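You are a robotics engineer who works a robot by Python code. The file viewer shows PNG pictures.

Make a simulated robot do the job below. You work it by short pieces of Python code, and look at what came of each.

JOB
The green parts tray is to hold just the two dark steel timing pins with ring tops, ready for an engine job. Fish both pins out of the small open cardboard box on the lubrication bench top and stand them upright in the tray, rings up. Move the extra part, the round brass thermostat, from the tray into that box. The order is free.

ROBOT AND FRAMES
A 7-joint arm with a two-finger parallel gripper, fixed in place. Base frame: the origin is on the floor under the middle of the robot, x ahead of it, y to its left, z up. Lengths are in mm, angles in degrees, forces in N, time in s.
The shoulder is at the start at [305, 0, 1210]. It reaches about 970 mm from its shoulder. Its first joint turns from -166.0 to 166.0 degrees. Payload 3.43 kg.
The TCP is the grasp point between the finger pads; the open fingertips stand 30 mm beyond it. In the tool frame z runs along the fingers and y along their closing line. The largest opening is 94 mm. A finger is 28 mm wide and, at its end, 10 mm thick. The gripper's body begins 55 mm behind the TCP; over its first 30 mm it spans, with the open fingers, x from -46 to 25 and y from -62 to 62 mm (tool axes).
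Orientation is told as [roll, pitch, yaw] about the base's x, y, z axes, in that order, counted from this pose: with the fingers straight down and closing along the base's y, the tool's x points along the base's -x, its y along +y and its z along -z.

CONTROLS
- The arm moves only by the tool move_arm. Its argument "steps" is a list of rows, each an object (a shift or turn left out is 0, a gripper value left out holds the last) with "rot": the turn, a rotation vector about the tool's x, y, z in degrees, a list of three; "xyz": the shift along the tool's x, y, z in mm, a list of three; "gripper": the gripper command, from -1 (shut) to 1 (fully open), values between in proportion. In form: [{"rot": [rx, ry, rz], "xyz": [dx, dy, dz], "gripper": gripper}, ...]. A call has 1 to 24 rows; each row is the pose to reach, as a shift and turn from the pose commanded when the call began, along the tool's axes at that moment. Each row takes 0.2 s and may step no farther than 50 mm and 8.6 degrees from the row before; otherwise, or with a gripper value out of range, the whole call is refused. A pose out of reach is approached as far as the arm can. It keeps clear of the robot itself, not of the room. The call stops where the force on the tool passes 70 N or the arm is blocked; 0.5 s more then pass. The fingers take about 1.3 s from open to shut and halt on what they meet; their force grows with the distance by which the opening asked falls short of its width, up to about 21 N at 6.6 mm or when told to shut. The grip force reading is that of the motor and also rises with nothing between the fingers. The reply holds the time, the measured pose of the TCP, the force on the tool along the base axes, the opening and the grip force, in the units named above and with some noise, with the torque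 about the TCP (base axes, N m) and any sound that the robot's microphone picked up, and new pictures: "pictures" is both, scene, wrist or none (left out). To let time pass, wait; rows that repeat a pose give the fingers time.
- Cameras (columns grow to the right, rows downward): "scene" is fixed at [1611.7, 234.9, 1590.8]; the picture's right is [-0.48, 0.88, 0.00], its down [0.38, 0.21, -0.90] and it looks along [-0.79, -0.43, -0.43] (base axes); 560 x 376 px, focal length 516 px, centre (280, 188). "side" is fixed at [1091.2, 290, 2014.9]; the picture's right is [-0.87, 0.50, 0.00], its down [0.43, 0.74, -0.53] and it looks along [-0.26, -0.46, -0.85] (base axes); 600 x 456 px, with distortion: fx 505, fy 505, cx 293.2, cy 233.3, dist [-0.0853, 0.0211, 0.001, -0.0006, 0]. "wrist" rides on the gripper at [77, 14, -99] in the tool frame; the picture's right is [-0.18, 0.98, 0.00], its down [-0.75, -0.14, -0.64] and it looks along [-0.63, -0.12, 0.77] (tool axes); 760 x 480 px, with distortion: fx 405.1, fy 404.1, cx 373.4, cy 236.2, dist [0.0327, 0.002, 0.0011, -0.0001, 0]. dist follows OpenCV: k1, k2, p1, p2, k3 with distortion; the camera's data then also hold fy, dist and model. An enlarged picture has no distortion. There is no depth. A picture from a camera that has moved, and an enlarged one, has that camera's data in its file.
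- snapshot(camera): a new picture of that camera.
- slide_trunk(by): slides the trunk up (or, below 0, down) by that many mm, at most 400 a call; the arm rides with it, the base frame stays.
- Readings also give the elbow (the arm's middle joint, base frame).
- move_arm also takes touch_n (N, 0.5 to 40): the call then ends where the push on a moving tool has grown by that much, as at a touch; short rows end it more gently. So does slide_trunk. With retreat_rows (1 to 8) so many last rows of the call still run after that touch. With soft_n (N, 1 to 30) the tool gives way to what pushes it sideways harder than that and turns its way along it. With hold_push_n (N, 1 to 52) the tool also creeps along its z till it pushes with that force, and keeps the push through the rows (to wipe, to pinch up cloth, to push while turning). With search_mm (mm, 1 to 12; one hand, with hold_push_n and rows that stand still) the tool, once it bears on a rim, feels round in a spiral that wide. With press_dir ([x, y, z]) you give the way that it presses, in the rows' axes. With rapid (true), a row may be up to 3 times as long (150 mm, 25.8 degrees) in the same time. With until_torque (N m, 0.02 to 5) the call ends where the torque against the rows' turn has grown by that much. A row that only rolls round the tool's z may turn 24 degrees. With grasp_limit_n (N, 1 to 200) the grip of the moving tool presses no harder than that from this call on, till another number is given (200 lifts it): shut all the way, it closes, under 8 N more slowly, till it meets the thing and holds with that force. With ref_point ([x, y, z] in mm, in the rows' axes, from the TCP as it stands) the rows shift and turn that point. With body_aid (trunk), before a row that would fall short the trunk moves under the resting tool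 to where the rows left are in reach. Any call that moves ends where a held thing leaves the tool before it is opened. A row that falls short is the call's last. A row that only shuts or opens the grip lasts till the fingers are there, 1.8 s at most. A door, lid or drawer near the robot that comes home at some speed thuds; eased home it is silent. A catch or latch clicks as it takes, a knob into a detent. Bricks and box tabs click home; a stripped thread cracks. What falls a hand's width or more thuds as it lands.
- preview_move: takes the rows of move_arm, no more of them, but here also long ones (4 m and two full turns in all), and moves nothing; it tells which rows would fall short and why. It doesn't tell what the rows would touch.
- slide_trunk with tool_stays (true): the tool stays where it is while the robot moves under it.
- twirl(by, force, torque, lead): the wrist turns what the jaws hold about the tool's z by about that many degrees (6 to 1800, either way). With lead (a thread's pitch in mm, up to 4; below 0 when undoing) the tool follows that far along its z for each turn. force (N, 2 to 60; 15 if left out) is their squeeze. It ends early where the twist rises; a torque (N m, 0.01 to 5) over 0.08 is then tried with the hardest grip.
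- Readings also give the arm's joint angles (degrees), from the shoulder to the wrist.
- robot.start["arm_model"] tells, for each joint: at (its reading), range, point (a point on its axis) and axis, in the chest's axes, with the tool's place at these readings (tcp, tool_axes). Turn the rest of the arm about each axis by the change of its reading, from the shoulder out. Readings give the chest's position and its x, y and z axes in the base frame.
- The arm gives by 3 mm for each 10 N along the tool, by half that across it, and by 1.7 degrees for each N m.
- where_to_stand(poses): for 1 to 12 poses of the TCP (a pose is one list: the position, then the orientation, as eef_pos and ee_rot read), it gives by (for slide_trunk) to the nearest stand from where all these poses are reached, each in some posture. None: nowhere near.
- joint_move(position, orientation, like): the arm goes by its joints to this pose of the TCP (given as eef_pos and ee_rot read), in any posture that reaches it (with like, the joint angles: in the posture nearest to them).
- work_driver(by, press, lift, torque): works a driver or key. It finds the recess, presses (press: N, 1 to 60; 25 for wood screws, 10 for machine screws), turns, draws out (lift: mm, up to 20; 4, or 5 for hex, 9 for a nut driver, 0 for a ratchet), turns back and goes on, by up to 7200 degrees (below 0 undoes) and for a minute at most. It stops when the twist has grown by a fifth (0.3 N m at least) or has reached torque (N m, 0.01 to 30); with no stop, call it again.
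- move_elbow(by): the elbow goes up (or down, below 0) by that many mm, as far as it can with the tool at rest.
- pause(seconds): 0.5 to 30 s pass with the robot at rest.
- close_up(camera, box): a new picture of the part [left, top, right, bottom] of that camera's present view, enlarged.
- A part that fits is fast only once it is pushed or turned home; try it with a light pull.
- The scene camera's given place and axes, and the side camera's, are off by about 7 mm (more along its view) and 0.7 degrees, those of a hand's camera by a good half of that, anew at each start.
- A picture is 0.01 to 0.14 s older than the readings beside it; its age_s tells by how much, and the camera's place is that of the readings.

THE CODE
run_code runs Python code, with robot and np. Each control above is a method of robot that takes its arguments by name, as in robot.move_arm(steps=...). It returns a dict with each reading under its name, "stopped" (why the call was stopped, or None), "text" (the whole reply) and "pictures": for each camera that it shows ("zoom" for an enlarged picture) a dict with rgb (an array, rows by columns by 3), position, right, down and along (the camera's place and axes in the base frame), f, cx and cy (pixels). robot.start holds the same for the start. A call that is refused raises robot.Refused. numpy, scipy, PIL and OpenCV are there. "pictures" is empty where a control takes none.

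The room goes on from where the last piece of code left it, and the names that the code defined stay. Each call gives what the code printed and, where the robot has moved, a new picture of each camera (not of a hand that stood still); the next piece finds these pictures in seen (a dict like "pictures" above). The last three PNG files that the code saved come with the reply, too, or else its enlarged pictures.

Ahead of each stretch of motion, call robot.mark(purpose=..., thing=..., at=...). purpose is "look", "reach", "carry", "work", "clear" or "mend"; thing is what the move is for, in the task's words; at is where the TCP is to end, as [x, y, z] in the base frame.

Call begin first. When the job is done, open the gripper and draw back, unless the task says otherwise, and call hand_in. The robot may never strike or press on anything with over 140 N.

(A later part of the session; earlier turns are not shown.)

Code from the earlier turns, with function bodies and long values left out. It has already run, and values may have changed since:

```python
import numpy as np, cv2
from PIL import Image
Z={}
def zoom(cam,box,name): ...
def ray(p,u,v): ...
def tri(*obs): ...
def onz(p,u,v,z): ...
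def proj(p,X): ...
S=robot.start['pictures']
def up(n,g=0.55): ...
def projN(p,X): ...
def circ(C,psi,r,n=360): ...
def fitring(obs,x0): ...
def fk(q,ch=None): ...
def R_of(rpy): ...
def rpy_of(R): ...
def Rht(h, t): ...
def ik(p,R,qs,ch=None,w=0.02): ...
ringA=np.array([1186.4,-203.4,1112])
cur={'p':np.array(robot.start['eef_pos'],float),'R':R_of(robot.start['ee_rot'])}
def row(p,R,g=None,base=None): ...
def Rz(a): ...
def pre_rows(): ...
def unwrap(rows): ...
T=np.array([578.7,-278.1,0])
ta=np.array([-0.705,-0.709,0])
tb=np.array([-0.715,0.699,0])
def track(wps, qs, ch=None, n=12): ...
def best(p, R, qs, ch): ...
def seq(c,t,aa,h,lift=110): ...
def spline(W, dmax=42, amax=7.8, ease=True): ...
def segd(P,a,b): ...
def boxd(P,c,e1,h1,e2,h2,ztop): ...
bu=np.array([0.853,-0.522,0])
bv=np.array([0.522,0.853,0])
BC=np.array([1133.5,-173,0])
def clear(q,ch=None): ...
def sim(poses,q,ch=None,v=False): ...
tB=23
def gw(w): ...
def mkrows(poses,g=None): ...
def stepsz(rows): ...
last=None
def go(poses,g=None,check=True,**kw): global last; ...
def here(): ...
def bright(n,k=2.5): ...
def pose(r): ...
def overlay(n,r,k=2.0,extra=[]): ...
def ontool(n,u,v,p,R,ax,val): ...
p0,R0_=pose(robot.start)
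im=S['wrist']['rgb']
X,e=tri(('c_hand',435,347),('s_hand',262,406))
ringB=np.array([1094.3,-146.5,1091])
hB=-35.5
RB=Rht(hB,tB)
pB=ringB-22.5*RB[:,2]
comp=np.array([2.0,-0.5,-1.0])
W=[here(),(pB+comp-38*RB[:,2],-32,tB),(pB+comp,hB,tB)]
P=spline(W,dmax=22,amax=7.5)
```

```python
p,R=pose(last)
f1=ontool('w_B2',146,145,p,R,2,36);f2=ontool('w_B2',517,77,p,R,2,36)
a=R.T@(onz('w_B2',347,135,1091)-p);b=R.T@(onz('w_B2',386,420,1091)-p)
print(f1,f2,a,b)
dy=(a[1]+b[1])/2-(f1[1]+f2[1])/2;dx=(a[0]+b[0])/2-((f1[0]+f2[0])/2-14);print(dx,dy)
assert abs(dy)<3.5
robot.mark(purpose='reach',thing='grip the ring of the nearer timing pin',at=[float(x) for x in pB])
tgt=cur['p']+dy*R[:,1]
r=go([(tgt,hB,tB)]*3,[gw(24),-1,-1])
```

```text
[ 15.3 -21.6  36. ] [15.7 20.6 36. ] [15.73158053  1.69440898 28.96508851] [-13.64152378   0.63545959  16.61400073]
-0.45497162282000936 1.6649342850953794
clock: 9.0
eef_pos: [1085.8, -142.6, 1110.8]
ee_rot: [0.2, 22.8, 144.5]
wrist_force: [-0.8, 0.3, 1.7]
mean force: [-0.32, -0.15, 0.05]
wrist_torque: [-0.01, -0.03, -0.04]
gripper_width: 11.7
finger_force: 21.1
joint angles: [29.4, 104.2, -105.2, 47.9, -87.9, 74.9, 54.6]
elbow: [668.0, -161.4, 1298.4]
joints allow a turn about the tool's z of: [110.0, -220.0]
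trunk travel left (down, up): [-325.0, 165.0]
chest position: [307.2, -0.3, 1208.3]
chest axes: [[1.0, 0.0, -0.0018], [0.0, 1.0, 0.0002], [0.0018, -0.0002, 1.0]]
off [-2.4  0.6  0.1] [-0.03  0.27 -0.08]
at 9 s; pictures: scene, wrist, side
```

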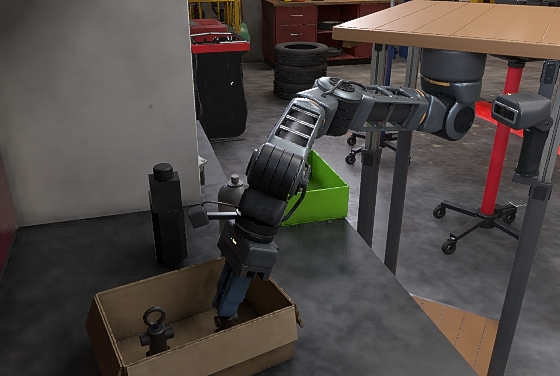

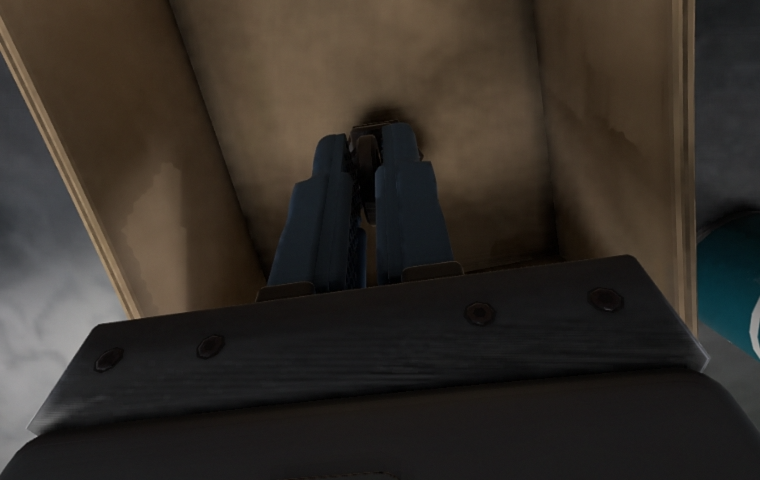

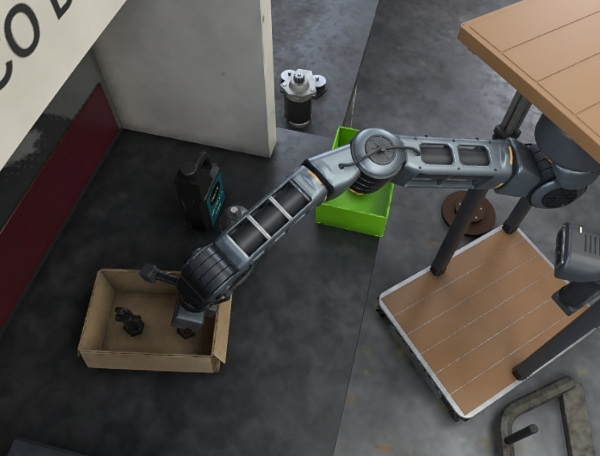

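```python
zoom('wrist',[290,105,460,265],'w_B3');zoom('scene',[195,270,265,340],'c_B3');zoom('side',[160,300,215,350],'s_B3')
for n in('w_B3','c_B3','s_B3'):Image.fromarray(bright(n,4 if n[0]!='s' else 3)).save(n+'.png')
```

```text
w_B3 (479, 760, 3) {'position': array([1103.7, -171.7, 1232.6]), 'right': array([-0.7108, -0.7002, -0.0679]), 'down': array([-0.684 ,  0.6654,  0.2991]), 'along': array([-0.1642,  0.259 , -0.9518]), 'f': 1212.2, 'cx': 375.0, 'cy': 392.6, 'age_s': 0.034}
c_B3 (376, 560, 3) {'position': array([1611.7,  234.9, 1590.8]), 'right': array([-0.4812,  0.8766,  0.    ]), 'down': array([ 0.3768,  0.2068, -0.9029]), 'along': array([-0.7915, -0.4345, -0.4298]), 'f': 2774.5, 'cx': 548.6, 'cy': -440.5, 'age_s': 0.087}
s_B3 (453, 600, 3) {'position': array([1091.2,  290. , 2014.9]), 'right': array([-0.8661,  0.4998,  0.    ]), 'down': array([ 0.4251,  0.7367, -0.526 ]), 'along': array([-0.2629, -0.4556, -0.8505]), 'f': 4497.7, 'cx': 1247.9, 'cy': -595.9, 'age_s': 0.076}
at 9 s; pictures: w_B3.png, c_B3.png, s_B3.png
```

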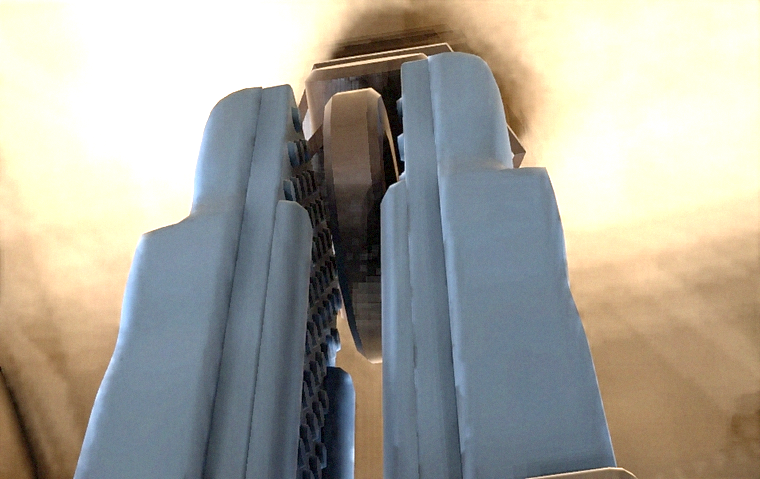

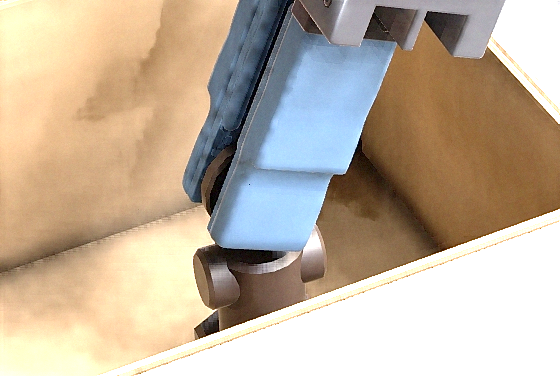

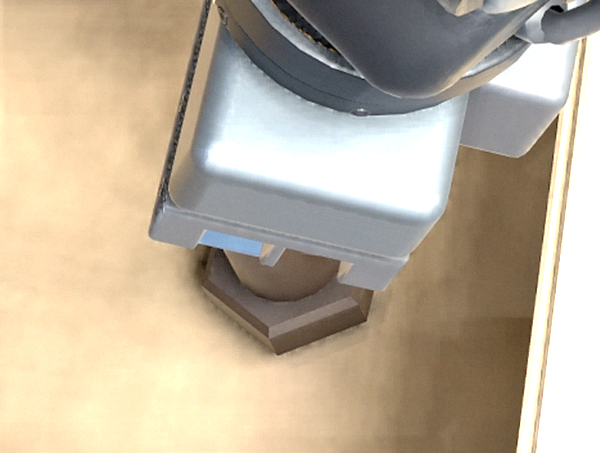

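```python
zpickB=last['eef_pos'][2];cmdB=cur['p'].copy()
dB=T-60*ta+[0,0,1091]-22.5*Rht(45,tB)[:,2]
robot.mark(purpose='carry',thing='nearer timing pin to the green tray',at=[float(x) for x in dB])
r=go([(cmdB+[0,0,z],hB,tB) for z in(4,14,28,38)],-1)
zoom('wrist',[290,105,460,265],'w_B4');zoom('scene',[190,255,265,335],'c_B4')
for n in('w_B4','c_B4'):Image.fromarray(bright(n,3)).save(n+'.png')
```

```text
clock: 10.4
eef_pos: [1086.0, -142.5, 1149.3]
ee_rot: [-0.2, 22.8, 144.5]
wrist_force: [-0.6, 1.0, -2.8]
wrist_torque: [0.0, 0.04, 0.02]
gripper_width: 7.8
finger_force: 20.5
joint angles: [28.7, 106.5, -103.9, 45.4, -86.5, 77.4, 52.4]
elbow: [664.5, -155.3, 1313.3]
joints allow a turn about the tool's z of: [120.0, -220.0]
trunk travel left (down, up): [-325.0, 165.0]
chest position: [307.3, -0.3, 1208.3]
chest axes: [[1.0, 0.0, -0.0019], [0.0, 1.0, 0.0002], [0.0019, -0.0002, 1.0]]
off [-2.2  0.7  0.6] [0.27 0.06 0.08]
w_B4 (479, 760, 3) {'position': array([1104.2, -174.7, 1271. ]), 'right': array([-0.7102, -0.7003, -0.0729]), 'down': array([-0.6851,  0.6635,  0.3006]), 'along': array([-0.1622,  0.2634, -0.9509]), 'f': 1212.2, 'cx': 375.0, 'cy': 392.6, 'age_s': 0.049}
c_B4 (376, 560, 3) {'position': array([1611.7,  234.9, 1590.8]), 'right': array([-0.4812,  0.8766,  0.    ]), 'down': array([ 0.3768,  0.2068, -0.9029]), 'along': array([-0.7915, -0.4345, -0.4298]), 'f': 2427.7, 'cx': 526.8, 'cy': -314.9, 'age_s': 0.103}
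at 10 s; pictures: scene, wrist, side, w_B4.png, c_B4.png
```

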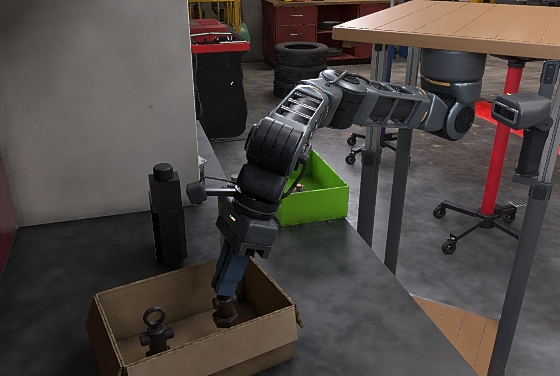

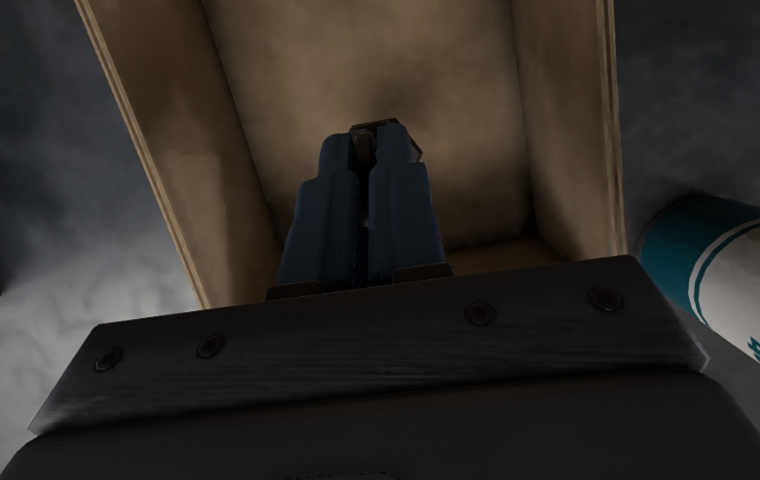

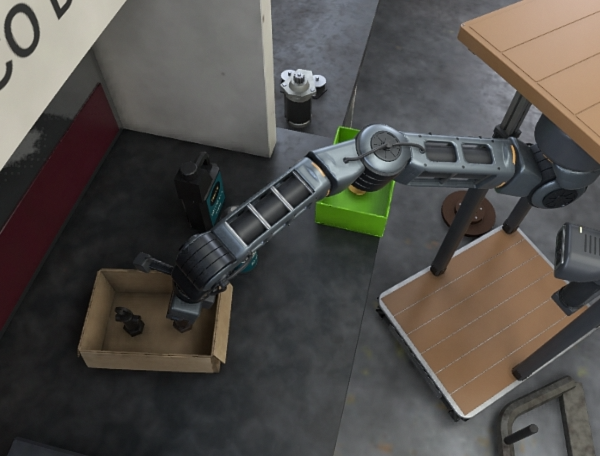

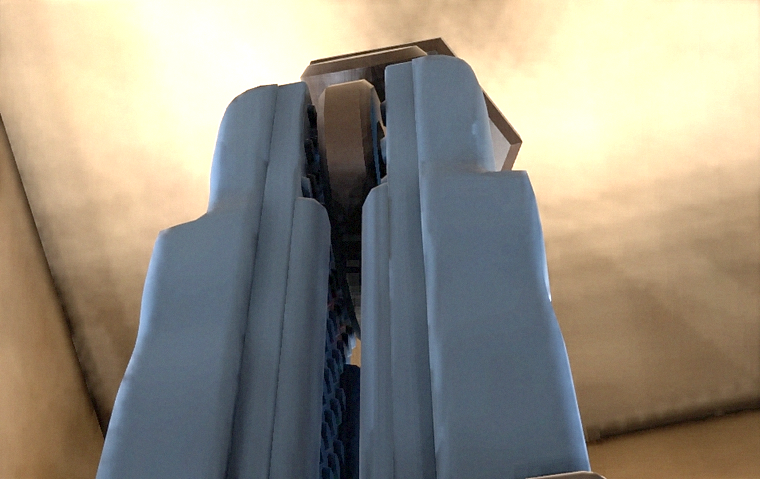

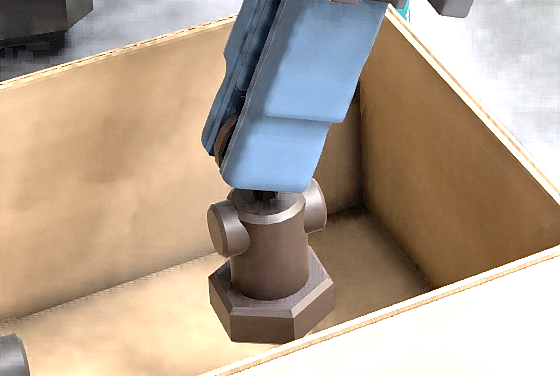

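```python
dB=T-68*ta+[0,0,1091]-22.5*Rht(45,tB)[:,2]
W=[here(),(cmdB+[-14,8,118],-33,tB),([930,-90,1242],-14,tB),([765,-130,1236],20,tB),(dB+[14,10,108],43,tB),(dB+[0,0,60],45,tB),(dB+[0,0,14],45,tB)]
P=spline(W,dmax=40,amax=7.5);print(len(P),stepsz(mkrows(P)))
q,m=sim(P,np.array(last['joint angles']));print(q.round(),m)
for p_,h,t in P:print(p_.round(),round(h),'can',round(np.linalg.norm(p_[:2]-[916,-239])))
print(robot.preview_move(steps=mkrows(P))['text'])
```

```text
20 (np.float64(38.8), np.float64(7.3), np.float64(7.3))
[104.  87. -70. 128. -72.  85. -19.] [156. 176. 208. 220.]
[1088. -143. 1164.] -35 can 197
[1085. -141. 1193.] -35 can 195
[1074. -135. 1229.] -33 can 189
[1039. -119. 1236.] -28 can 172
[1003. -106. 1240.] -24 can 159
[ 966.  -95. 1241.] -19 can 152
[ 927.  -90. 1242.] -14 can 149
[ 889.  -93. 1242.] -6 can 148
[ 855. -100. 1240.] 1 can 152
[ 822. -110. 1239.] 8 can 160
[ 788. -121. 1237.] 15 can 174
[ 753. -136. 1235.] 22 can 193
[ 720. -156. 1233.] 28 can 213
[ 689. -180. 1231.] 34 can 235
[ 660. -205. 1227.] 39 can 259
[ 631. -228. 1216.] 43 can 285
[ 621. -236. 1180.] 45 can 295
[ 620. -236. 1151.] 45 can 296
[ 620. -236. 1133.] 45 can 296
[ 620. -236. 1126.] 45 can 296
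every row is in reach
at 10 s; pictures: scene, wrist, side
```

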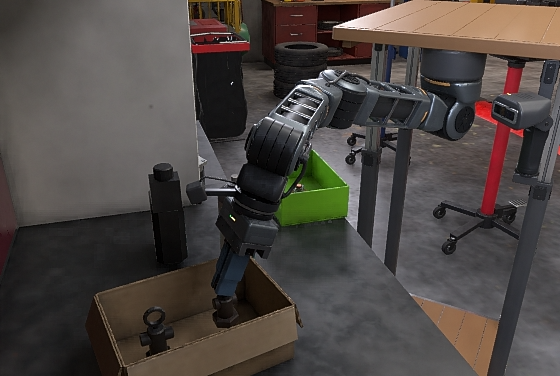

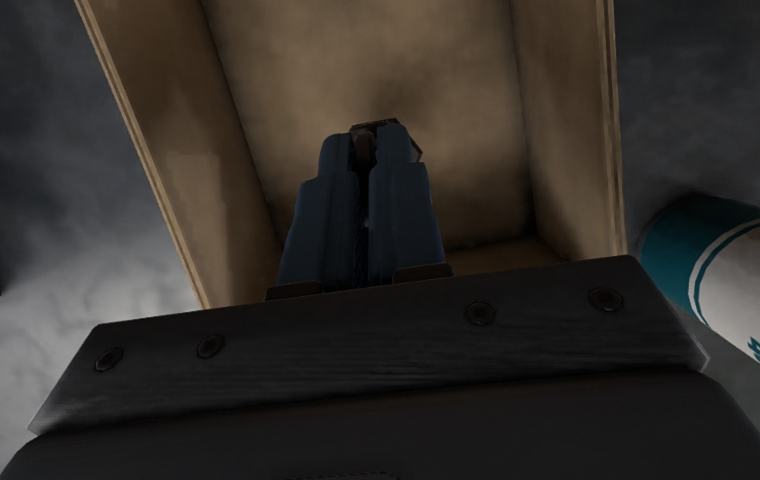

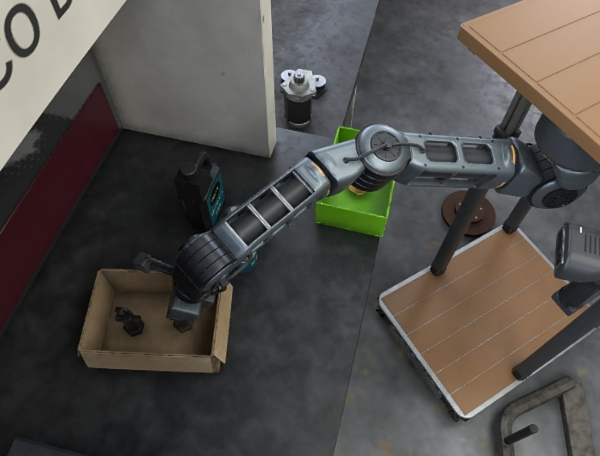

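```python
W=[here(),(cmdB+[-14,8,118],-33,tB),([930,-90,1242],-14,tB),([765,-130,1236],20,tB),(dB+[16,12,108],42,tB),(dB+[0,0,62],45,tB),(dB+[0,0,26],45,tB)]
P=spline(W,dmax=39,amax=7.5);print(len(P),stepsz(mkrows(P)))
robot.mark(purpose='carry',thing='nearer timing pin to the green tray',at=[float(x) for x in dB])
r=go(P,-1)
```

```text
20 (np.float64(37.9), np.float64(7.3), np.float64(7.3))
clock: 14.7
eef_pos: [617.0, -234.9, 1137.7]
ee_rot: [-0.1, 23.0, -135.0]
wrist_force: [-0.4, 0.3, -2.8]
wrist_torque: [-0.03, 0.02, -0.01]
gripper_width: 7.8
finger_force: 21.6
joint angles: [101.6, 80.9, -63.5, 128.2, -73.4, 94.4, -16.5]
elbow: [258.7, -400.9, 1165.0]
joints allow a turn about the tool's z of: [180.0, -160.0]
trunk travel left (down, up): [-325.0, 165.0]
chest position: [306.0, -1.7, 1208.9]
chest axes: [[1.0, -0.0001, -0.0012], [0.0001, 1.0, 0.0008], [0.0012, -0.0008, 1.0]]
off [-3.4  1.2 -0. ] [0.07 0.07 0.04]
at 15 s; pictures: scene, wrist, side
```

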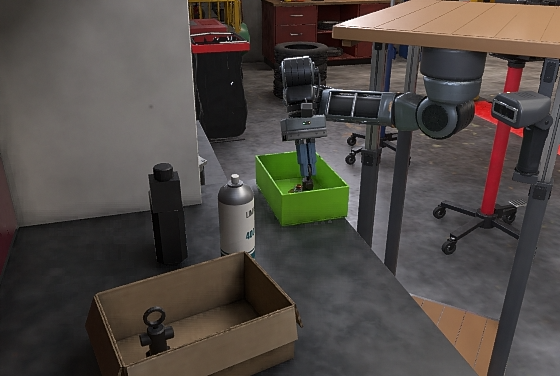

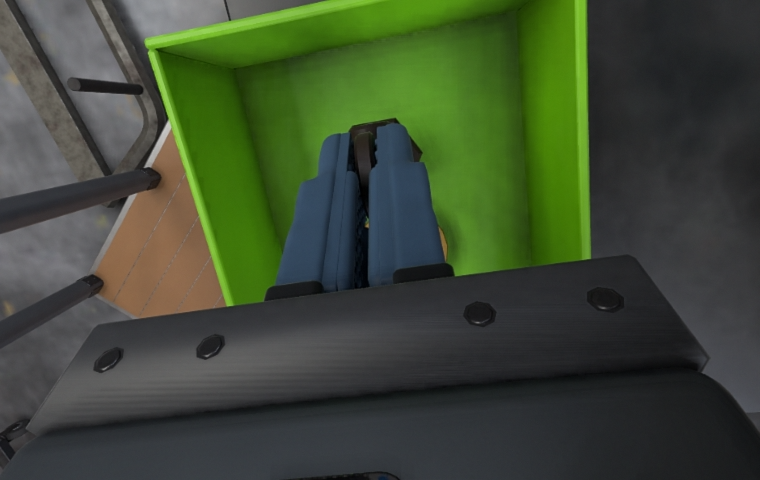

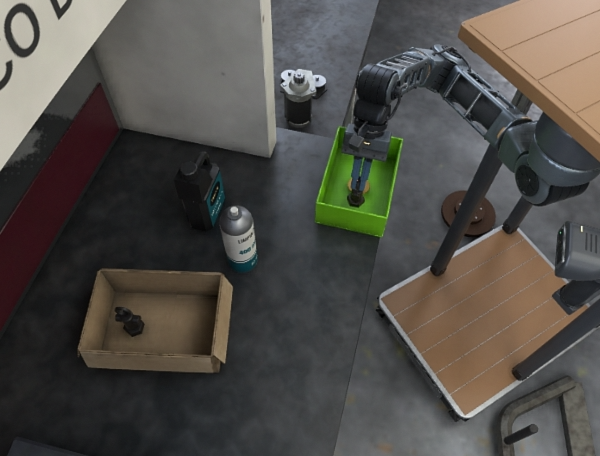

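```python
c0=cur['p'].copy()
zs=[1132,1127,1122,1118,1115,1113,1111,1109,1107,1105,1103]
r=go([(np.array([c0[0]+2.5,c0[1]-0.5,z]),45,tB) for z in zs],-1,touch_n=2.5)
zoom('side',[325,150,395,230],'s_B5');zoom('wrist',[290,105,460,265],'w_B5')
for n in('w_B5',):Image.fromarray(bright(n,1.8)).save(n+'.png')
```

```text
clock: 17.0
eef_pos: [620.0, -236.0, 1111.2]
ee_rot: [-0.2, 23.1, -134.9]
wrist_force: [0.5, -0.1, -0.5]
wrist_torque: [0.02, 0.0, 0.02]
gripper_width: 7.8
finger_force: 21.2
joint angles: [102.2, 78.4, -66.6, 129.0, -76.8, 93.5, -17.5]
elbow: [255.4, -396.0, 1144.6]
joints allow a turn about the tool's z of: [200.0, -150.0]
trunk travel left (down, up): [-326.0, 164.0]
chest position: [305.9, -1.6, 1209.0]
chest axes: [[1.0, 0.0, -0.0012], [0.0, 1.0, 0.0007], [0.0012, -0.0007, 1.0]]
stopped in row 9: the force on the tool changed by as much as was asked; the commanded pose now lies on the row's line, as far along as the tool got
off [-2.9  0.6  8.2] [0.2  0.06 0.18]
s_B5 (453, 600, 3) {'position': array([1091.2,  290. , 2014.9]), 'right': array([-0.8661,  0.4998,  0.    ]), 'down': array([ 0.4251,  0.7367, -0.526 ]), 'along': array([-0.2629, -0.4556, -0.8505]), 'f': 2840.7, 'cx': -77.8, 'cy': 471.6, 'age_s': 0.113}
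w_B5 (479, 760, 3) {'position': array([ 652.6, -222.7, 1233.8]), 'right': array([ 0.5758, -0.8142, -0.0739]), 'down': array([-0.7673, -0.5695,  0.2949]), 'along': array([-0.2822, -0.113 , -0.9527]), 'f': 1212.2, 'cx': 375.0, 'cy': 392.6, 'age_s': 0.038}
at 17 s; pictures: scene, wrist, side, s_B5.png, w_B5.png
```

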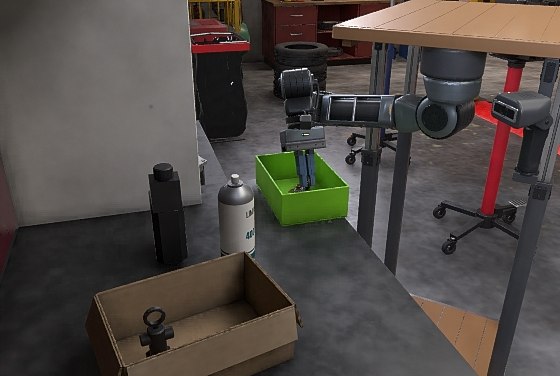

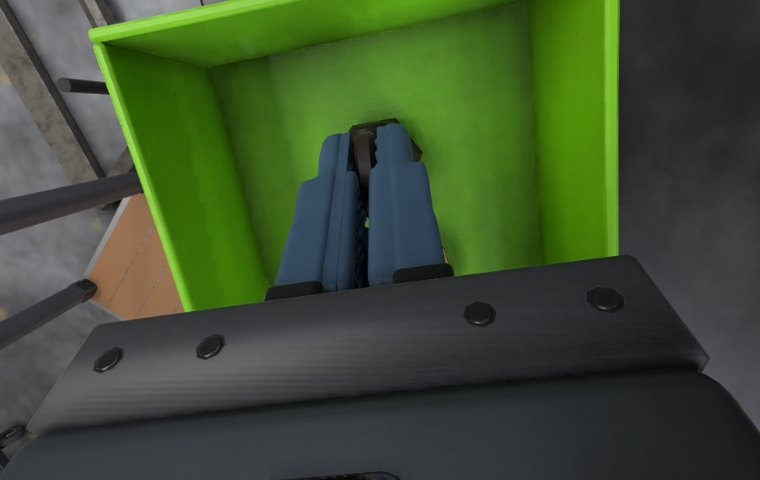

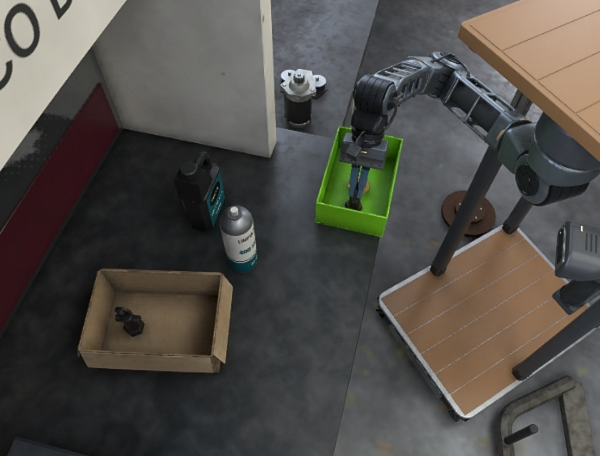

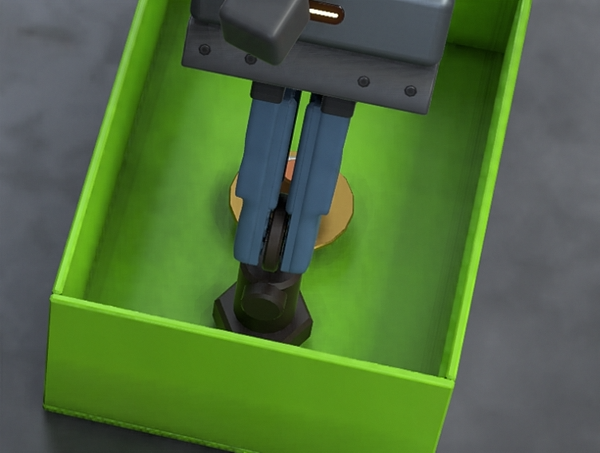

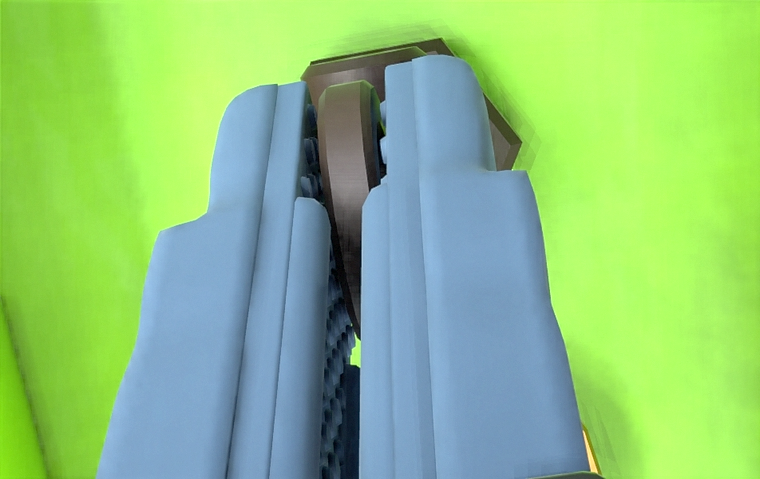

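```python
cur['R']=Rht(45,tB);cur['p']=np.array([622.7,-236.6,1111.0])
OFF=np.array([2.8,-0.8,-0.2])   # commanded minus measured, seen at the last stops
e45=-ta/np.linalg.norm(ta)
th=np.array([578.4,-278.6,0]);tT=25
pT=th-8.9*e45+[0,0,1069.6]
c0=cur['p'].copy()
robot.mark(purpose='clear',thing='nearer timing pin, standing in the tray',at=[float(x) for x in c0-OFF])
r=go([(c0,45,tB)],gw(50))
robot.mark(purpose='reach',thing='brass thermostat in the tray',at=[float(x) for x in pT])
W=[here(),(c0-38*e45+[0,0,0],45,24),(pT+OFF-4*e45+[0,0,20],45,tT)]
P=spline(W,dmax=22);print(len(P))
r=go(P,gw(50))
```

```text
clock: 18.1
eef_pos: [620.9, -236.6, 1111.3]
ee_rot: [-0.5, 23.0, -135.1]
wrist_force: [0.1, -0.6, 0.8]
mean force: [-0.08, 0.03, -0.2]
wrist_torque: [-0.03, 0.01, 0.0]
gripper_width: 50.5
finger_force: 0.0
joint angles: [102.1, 78.5, -66.7, 128.8, -76.8, 93.5, -17.5]
elbow: [256.8, -397.2, 1147.0]
joints allow a turn about the tool's z of: [200.0, -150.0]
trunk travel left (down, up): [-326.0, 164.0]
chest position: [305.9, -1.6, 1209.0]
chest axes: [[1.0, 0.0, -0.0012], [0.0, 1.0, 0.0007], [0.0012, -0.0007, 1.0]]
off [-1.8  0.   0.3] [0.33 0.33 0.1 ]
7
clock: 19.8
eef_pos: [569.8, -288.5, 1090.3]
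ee_rot: [-0.1, 24.8, -135.0]
wrist_force: [-0.1, 1.1, 0.5]
wrist_torque: [-0.01, -0.01, -0.03]
gripper_width: 50.5
finger_force: 0.1
joint angles: [112.2, 73.5, -67.3, 127.6, -76.7, 96.5, -29.1]
elbow: [189.7, -373.8, 1111.9]
joints allow a turn about the tool's z of: [210.0, -140.0]
trunk travel left (down, up): [-326.0, 164.0]
chest position: [305.8, -1.6, 1209.0]
chest axes: [[1.0, 0.0, -0.0011], [0.0, 1.0, 0.0008], [0.0011, -0.0008, 1.0]]
off [-2.3  0.   0.9] [-0.08  0.21  0.04]
at 20 s; pictures: scene, wrist, side
```

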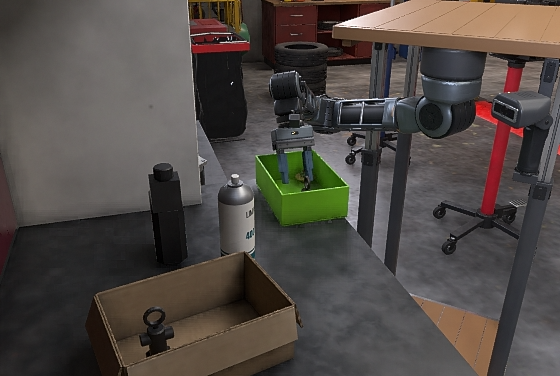

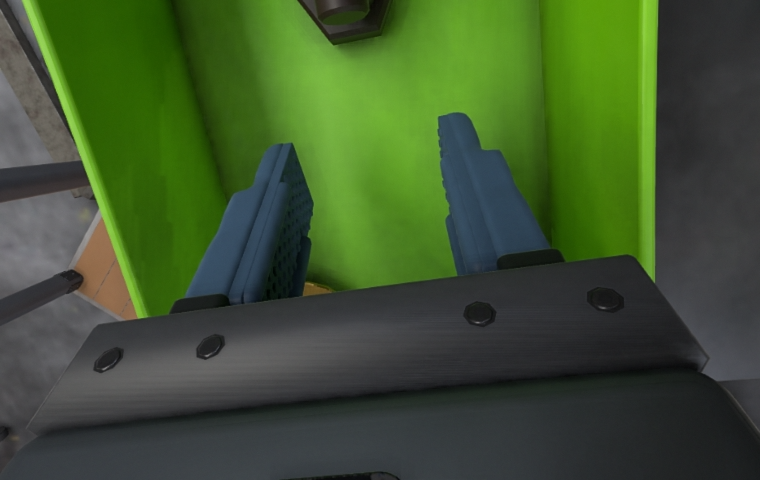

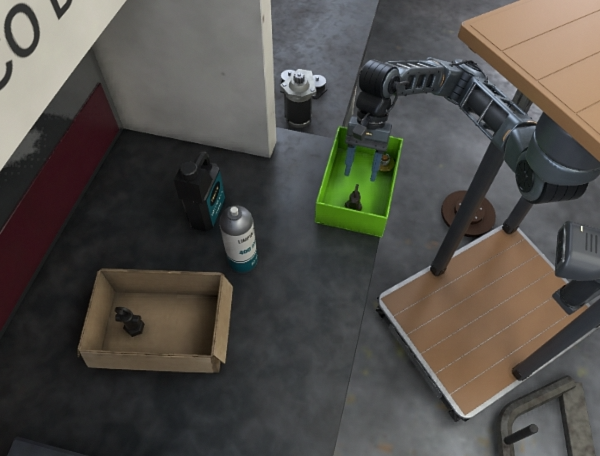

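```python
zoom('side',[310,115,420,245],'s_t2');zoom('scene',[245,135,360,235],'c_t2');zoom('side',[362,140,410,184],'s_th2')
```

```text
s_t2 (453, 600, 3) {'position': array([1091.2,  290. , 2014.9]), 'right': array([-0.8661,  0.4998,  0.    ]), 'down': array([ 0.4251,  0.7367, -0.526 ]), 'along': array([-0.2629, -0.4556, -0.8505]), 'f': 1741.0, 'cx': 49.8, 'cy': 412.5, 'age_s': 0.063}
c_t2 (376, 560, 3) {'position': array([1611.7,  234.9, 1590.8]), 'right': array([-0.4812,  0.8766,  0.    ]), 'down': array([ 0.3768,  0.2068, -0.9029]), 'along': array([-0.7915, -0.4345, -0.4298]), 'f': 1942.1, 'cx': 195.4, 'cy': 199.3, 'age_s': 0.075}
s_th2 (453, 600, 3) {'position': array([1091.2,  290. , 2014.9]), 'right': array([-0.8661,  0.4998,  0.    ]), 'down': array([ 0.4251,  0.7367, -0.526 ]), 'along': array([-0.2629, -0.4556, -0.8505]), 'f': 5115.4, 'cx': -645.9, 'cy': 953.6, 'age_s': 0.063}
at 20 s; pictures: s_t2.png, c_t2.png, s_th2.png
```

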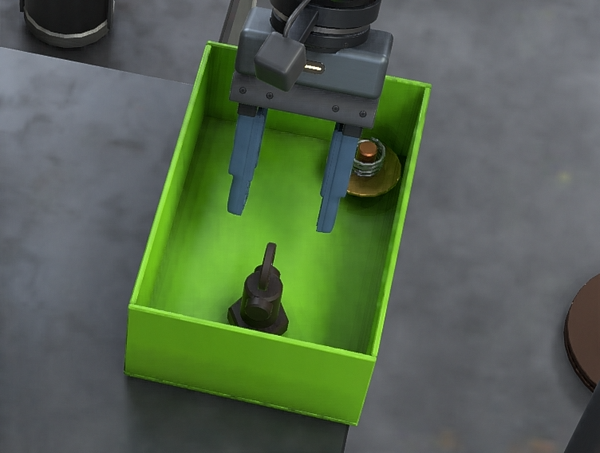

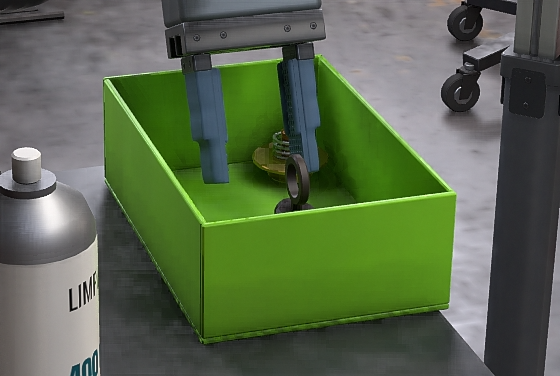

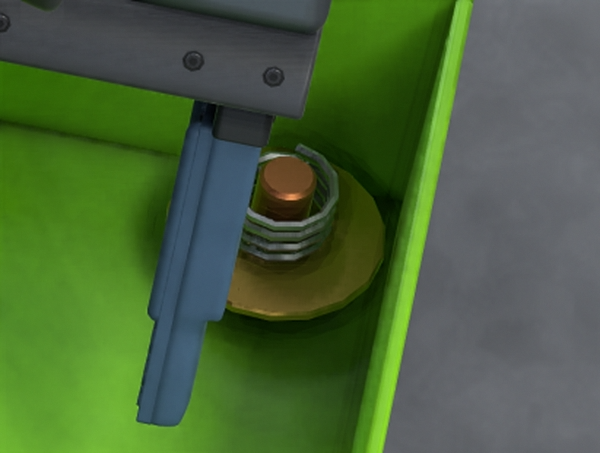

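```python
X=onz('s_th2',288,176,1049);print(X,'a',(X-T)@ta,'b',(X-T)@tb)
Xf=onz('s_th2',276,236,1027);print(Xf,proj('c_t2',Xf),proj('c_t2',X))
FR=tri(('s_t2',431,85),('c_t2',321,55));print('FR',FR,(FR[0]-T)@ta,(FR[0]-T)@tb)
for nm,c in(('NR',[605.5,-137.7,0]),('NL',[720,-249.5,0]),('FL',[551.9,-418.5,0])):print(nm,(c-T)@ta,(c-T)@tb)
p,R=pose(last)
for nm,o in [('left tip front inner',[('c_t2',228,181),('s_t2',241,214)]),('left tip outer',[('c_t2',204,183),('s_t2',228,211)])]:
    Y,e=tri(*o);print(nm,Y,e,(R.T@(Y-p)).round(1))
print('pin ring',tri(('c_t2',297,180),('s_t2',268,266)))
zoom('scene',[275,155,325,195],'c_th2')
zoom('scene',[270,60,400,200],'c_hand2')
```

```text
[ 482.4 -307.1 1049. ] a 88.45250000000004 b 48.58350000000004
[ 482.4 -306.4 1027. ] [292.99744838 159.07166594] [292.77827938 130.27515221]
FR (array([ 435. , -308.2, 1088.8]), [0.8, 0.8]) 122.6494 81.70560000000005
NR -118.43759999999997 78.97760000000005
NL -119.89389999999997 -81.03809999999994
FL 118.43760000000003 -78.97759999999992
left tip front inner [ 600.3 -295.8 1060.1] [0.4, 0.4] [ 2.2 26.8 34.2]
left tip outer [ 604.9 -308.1 1056.4] [3.2, 3.2] [-4.3 38.7 35.3]
pin ring (array([ 620. , -236.9, 1082. ]), [0.4, 0.4])
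c_th2 (376, 560, 3) {'position': array([1611.7,  234.9, 1590.8]), 'right': array([-0.4812,  0.8766,  0.    ]), 'down': array([ 0.3768,  0.2068, -0.9029]), 'along': array([-0.7915, -0.4345, -0.4298]), 'f': 4855.3, 'cx': 92.0, 'cy': 310.2, 'age_s': 0.075}
c_hand2 (376, 560, 3) {'position': array([1611.7,  234.9, 1590.8]), 'right': array([-0.4812,  0.8766,  0.    ]), 'down': array([ 0.3768,  0.2068, -0.9029]), 'along': array([-0.7915, -0.4345, -0.4298]), 'f': 1387.2, 'cx': 132.3, 'cy': 343.8, 'age_s': 0.075}
at 20 s; pictures: c_th2.png, c_hand2.png
```

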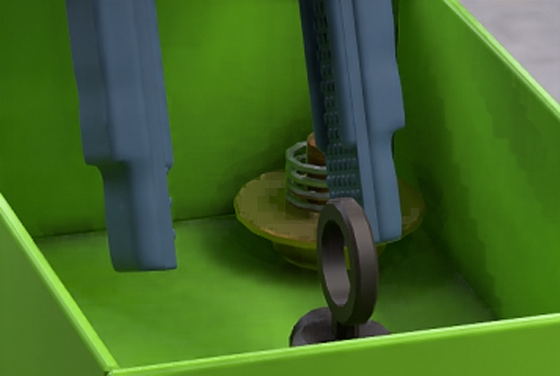

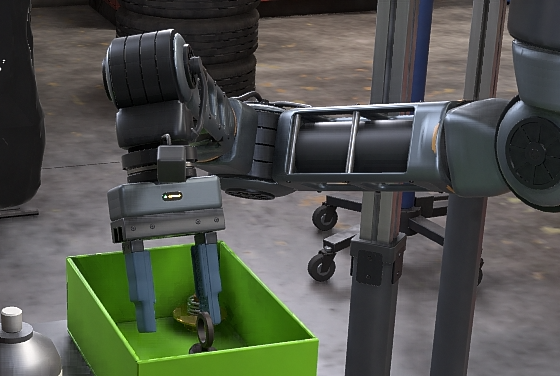

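```python
RBm=R_of([0.2,22.8,144.5]);pBm=np.array([1087.0,-141.6,1111.6])
for u,v in[(517,77),(547,71),(585,65),(620,100),(648,184),(702,186),(730,290),(760,350),(535,205),(146,145),(88,150),(55,185),(25,285)]:
    print((u,v),ontool('w_B2',u,v,pBm,RBm,0,15.5))
p,R=pose(last);Z['w1']=seen['wrist']
for u,v in[(439,117),(470,116),(482,150),(500,151),(513,178),(551,249),(565,260),(497,256)]:
    print((u,v),ontool('w1',u,v,p,R,0,15.5))
print('side view, plane x=14')
for u,v in[(137,422),(180,424),(203,322),(224,320),(241,240),(262,145),(271,116),(217,107),(193,124),(149,315),(303,118)]:
    print((u,v),ontool('s_th2',u,v,p,R,0,15.0))
zoom('side',[335,120,400,190],'s_h3')
```

```text
(517, 77) [15.5 20.6 36.3]
(547, 71) [15.5 23.9 36.5]
(585, 65) [15.5 28.  36.4]
(620, 100) [15.5 30.3 26.7]
(648, 184) [15.5 30.1  8.9]
(702, 186) [15.5 34.6  7. ]
(730, 290) [15.5 33.4 -9.9]
(760, 350) [ 15.5  33.8 -18.4]
(535, 205) [15.5 19.6  8.5]
(146, 145) [ 15.5 -21.5  35.6]
(88, 150) [ 15.5 -28.5  37. ]
(55, 185) [ 15.5 -31.1  29.6]
(25, 285) [ 15.5 -30.4   9.2]
(439, 117) [15.5 25.9 37. ]
(470, 116) [15.5 36.  33.5]
(482, 150) [15.5 35.2  9.6]
(500, 151) [15.5 39.9  7.3]
(513, 178) [15.5 39.8 -7.4]
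(551, 249) [ 15.5  40.2 -35.6]
(565, 260) [ 15.5  41.8 -39.2]
(497, 256) [ 15.5  29.2 -35.6]
side view, plane x=14
(137, 422) [ 15.  -26.9  29.5]
(180, 424) [ 15.  -36.6  27.8]
(203, 322) [ 15.  -36.6   1.3]
(224, 320) [ 15.  -41.2  -0.3]
(241, 240) [ 15.  -40.9 -20.5]
(262, 145) [ 15.  -40.8 -44.1]
(271, 116) [ 15.  -41.4 -51.3]
(217, 107) [ 15.  -29.3 -50.9]
(193, 124) [ 15.  -24.9 -45.8]
(149, 315) [ 15.  -24.3   2.2]
(303, 118) [ 15.  -48.3 -52.3]
s_h3 (453, 600, 3) {'position': array([1091.2,  290. , 2014.9]), 'right': array([-0.8661,  0.4998,  0.    ]), 'down': array([ 0.4251,  0.7367, -0.526 ]), 'along': array([-0.2629, -0.4556, -0.8505]), 'f': 3225.2, 'cx': -177.9, 'cy': 730.0, 'age_s': 0.063}
at 20 s; pictures: s_h3.png
```

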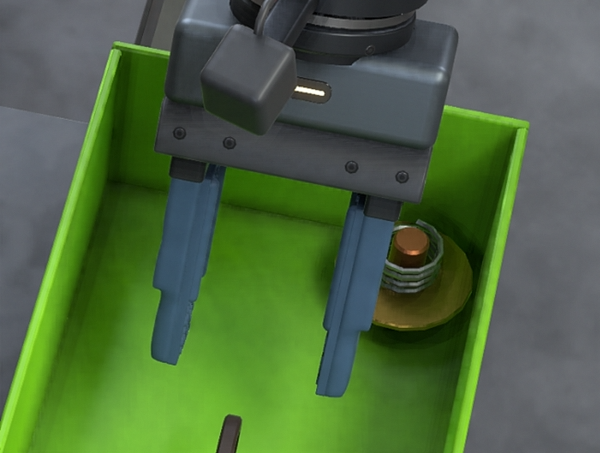

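```python
pinB_t=np.array([626.7,-230.1,1090.5]);print(proj('c_t2',pinB_t),proj('c_th2',pinB_t),proj('s_t2',pinB_t+[0,0,15]))
def boxpts(x0,x1,y0,y1,z0,z1,d=3.5):
    g=[np.linspace(a,b,max(2,int(np.ceil((b-a)/d))+1)) for a,b in((x0,x1),(y0,y1),(z0,z1))]
    P=np.stack(np.meshgrid(*g,indexing='ij'),-1).reshape(-1,3)
    m=np.zeros(len(P),bool)
    for i,(a,b) in enumerate(((x0,x1),(y0,y1),(z0,z1))):m|=np.isclose(P[:,i],a)|np.isclose(P[:,i],b)
    return P[m]
BODY=np.vstack([boxpts(-25,25,-62,62,-120,-45),boxpts(-46,-25,-22,22,-110,-48),boxpts(55,105,-12,40,-130,-78)])
def hand(w):
    F=np.vstack([boxpts(-14,14,w/2,w/2+10.7,8,36),boxpts(-14,14,w/2-2,w/2+15,-36,8),boxpts(-15,15,w/2,w/2+17,-45,-36)])
    return np.vstack([F,F*[1,-1,1]]),BODY
def walld(P,C,e1,i1,e2,i2,th_,top):
    d=P-C;a=abs(d@e1);b=abs(d@e2)
    inside=np.minimum(i1-a,i2-b);out=np.hypot(np.maximum(a-i1-th_,0),np.maximum(b-i2-th_,0))
    h=np.where(inside>0,inside,out)
    return np.hypot(h,np.maximum(P[:,2]-top,0))
def cyld(P,c,r,top):return np.hypot(np.maximum(np.linalg.norm(P[:,:2]-np.array(c)[:2],axis=1)-r,0),np.maximum(P[:,2]-top,0))
TC=T+0.7*ta+0.2*tb
def hclear(p,h,t,w,th_=None,pinA=True):
    F,B=hand(w);R=Rht(h,t);F=p+F@R.T;B=p+B@R.T;A=np.vstack([F,B])
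    o={'trayF':walld(F,TC,ta,116.8,tb,77.2,3,1091).min(),'trayB':walld(B,TC,ta,116.8,tb,77.2,3,1091).min(),
       'box':walld(A,BC,bu,120,bv,80.5,5,1119).min(),'pinB':min(cyld(A,pinB_t,16,1107).min(),cyld(A,pinB_t,23,1070).min()),'can':cyld(A,[916,-239],34,1217).min()}
    if pinA:o['pinA']=min(cyld(A,ringA,16,1128).min(),cyld(A,ringA,27,1090).min())
    if th_ is not None:o['th']=min(cyld(A,th_,13,1049).min(),cyld(A,th_,27,1028).min())
    return {k:round(float(v),1) for k,v in o.items() if v<60}
th=np.array([482.4,-306.8,0])
pT=th+[7.5,0,1068.5]
pre=th+[24,0,1094]
W=[here(),(np.array([535,-298,1096.])+OFF,22,11),(pre+OFF,0,0)]
P=spline(W,dmax=25,amax=7);G=np.interp(np.arange(len(P)),[0,4],[gw(46),gw(34)])
for (p_,h,t),g in zip(P,G):print((p_-OFF).round(),round(h),round(t),hclear(p_-OFF,h,t,(g+1)*47+3,th))
for s,z,w in[(20,1080,33),(14,1068.5,33),(7.5,1068.5,33),(7.5,1068.5,26)]:print(s,z,w,hclear(th+[s,0,z],0,0,w,th))
print(robot.preview_move(steps=mkrows(P+[(pT+OFF,0,0),(pT+OFF+[30,0,30],0,0),(pT+OFF+[40,10,110],0,0),(np.array([700,-170,1200.]),-5,5),(np.array([900,-80,1220.]),-20,10),(np.array([1080,-151,1200.]),-31,14),(np.array([1080,-151,1067.]),-31,14)]))['text'])
```

```text
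[303.09925333 174.00069676] [361.25090608 246.95109055] [268.64338137 255.27889706]
[ 566. -289. 1091.] 43 23 {'trayF': 35.4, 'trayB': 33.1, 'pinB': 38.8, 'th': 54.0}
[ 559. -291. 1093.] 38 21 {'trayF': 32.7, 'trayB': 35.2, 'pinB': 44.3, 'th': 49.9}
[ 550. -293. 1094.] 33 17 {'trayF': 29.1, 'trayB': 39.1, 'pinB': 52.1, 'th': 44.5}
[ 542. -296. 1096.] 27 14 {'trayF': 26.0, 'trayB': 42.5, 'th': 39.1}
[ 533. -299. 1096.] 21 10 {'trayF': 23.2, 'trayB': 44.8, 'th': 32.3}
[ 525. -301. 1096.] 15 7 {'trayF': 19.4, 'trayB': 46.5, 'th': 24.8}
[ 517. -303. 1096.] 9 4 {'trayF': 16.2, 'trayB': 47.6, 'th': 18.4}
[ 511. -305. 1095.] 4 2 {'trayF': 14.0, 'trayB': 48.0, 'th': 14.6}
[ 508. -306. 1094.] 1 1 {'trayF': 12.8, 'trayB': 48.1, 'th': 12.8}
[ 506. -307. 1094.] 0 0 {'trayF': 12.3, 'trayB': 48.0, 'th': 12.1}
20 1080 33 {'trayF': 10.9, 'trayB': 34.0, 'th': 4.6}
14 1068.5 33 {'trayF': 6.6, 'trayB': 22.5, 'th': 3.5}
7.5 1068.5 33 {'trayF': 1.9, 'trayB': 22.5, 'th': 3.5}
7.5 1068.5 26 {'trayF': 4.4, 'trayB': 22.5, 'th': 0.0}
every row is in reach
at 20 s; pictures: scene, wrist, side
```

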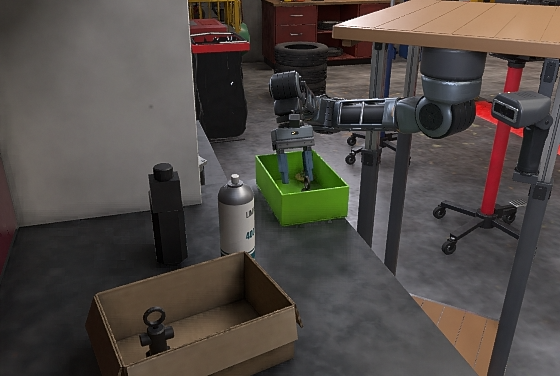

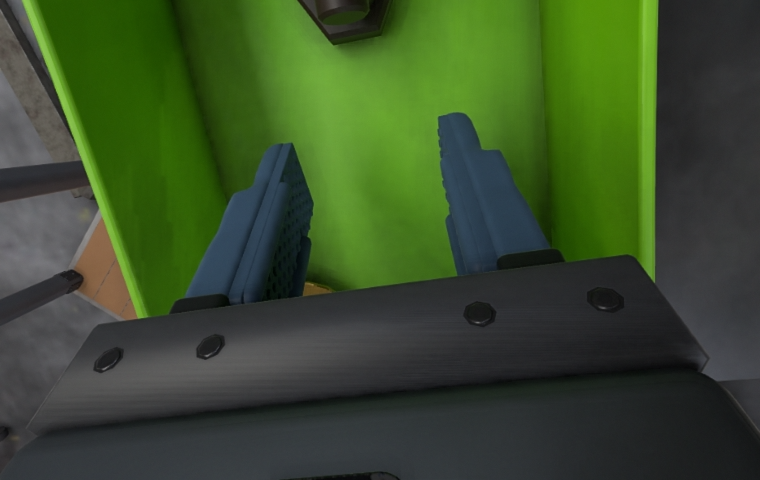

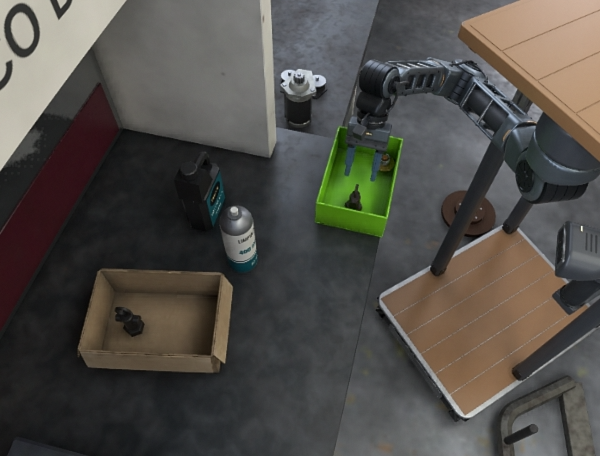

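```python
robot.mark(purpose='reach',thing='brass thermostat, now in the corner of the tray',at=[float(x) for x in pT])
r=go(P,G)
zoom('wrist',[250,80,500,300],'w_T');Image.fromarray(bright('w_T',1.6)).save('w_T.png')
zoom('side',[350,130,415,195],'s_T');zoom('scene',[270,135,335,200],'c_T')
```

```text
clock: 22.3
eef_pos: [505.9, -307.3, 1096.3]
ee_rot: [-0.1, -0.1, 179.9]
wrist_force: [-0.1, -0.3, -0.2]
wrist_torque: [0.03, 0.01, 0.01]
gripper_width: 34.2
finger_force: 0.1
joint angles: [116.7, 92.5, -76.0, 133.2, -78.4, 98.4, 17.7]
elbow: [158.1, -378.6, 1240.6]
joints allow a turn about the tool's z of: [130.0, -190.0]
trunk travel left (down, up): [-326.0, 164.0]
chest position: [305.6, -1.0, 1212.6]
chest axes: [[1.0, 0.0, -0.001], [0.0, 1.0, 0.0007], [0.001, -0.0007, 1.0]]
off [-3.3  0.3  2.5] [ 0.1  0.1 -0.1]
w_T (479, 760, 3) {'position': array([ 584.2, -322. , 1193.9]), 'right': array([-1.852e-01, -9.827e-01,  3.000e-04]), 'down': array([-0.7513,  0.1419,  0.6444]), 'along': array([-0.6333,  0.1192, -0.7646]), 'f': 882.4, 'cx': 376.5, 'cy': 339.7, 'age_s': 0.035}
s_T (453, 600, 3) {'position': array([1091.2,  290. , 2014.9]), 'right': array([-0.8661,  0.4998,  0.    ]), 'down': array([ 0.4251,  0.7367, -0.526 ]), 'along': array([-0.2629, -0.4556, -0.8505]), 'f': 3475.2, 'cx': -319.2, 'cy': 717.5, 'age_s': 0.111}
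c_T (376, 560, 3) {'position': array([1611.7,  234.9, 1590.8]), 'right': array([-0.4812,  0.8766,  0.    ]), 'down': array([ 0.3768,  0.2068, -0.9029]), 'along': array([-0.7915, -0.4345, -0.4298]), 'f': 2987.9, 'cx': 149.8, 'cy': 306.6, 'age_s': 0.122}
at 22 s; pictures: scene, wrist, side, w_T.png, s_T.png, c_T.png
```

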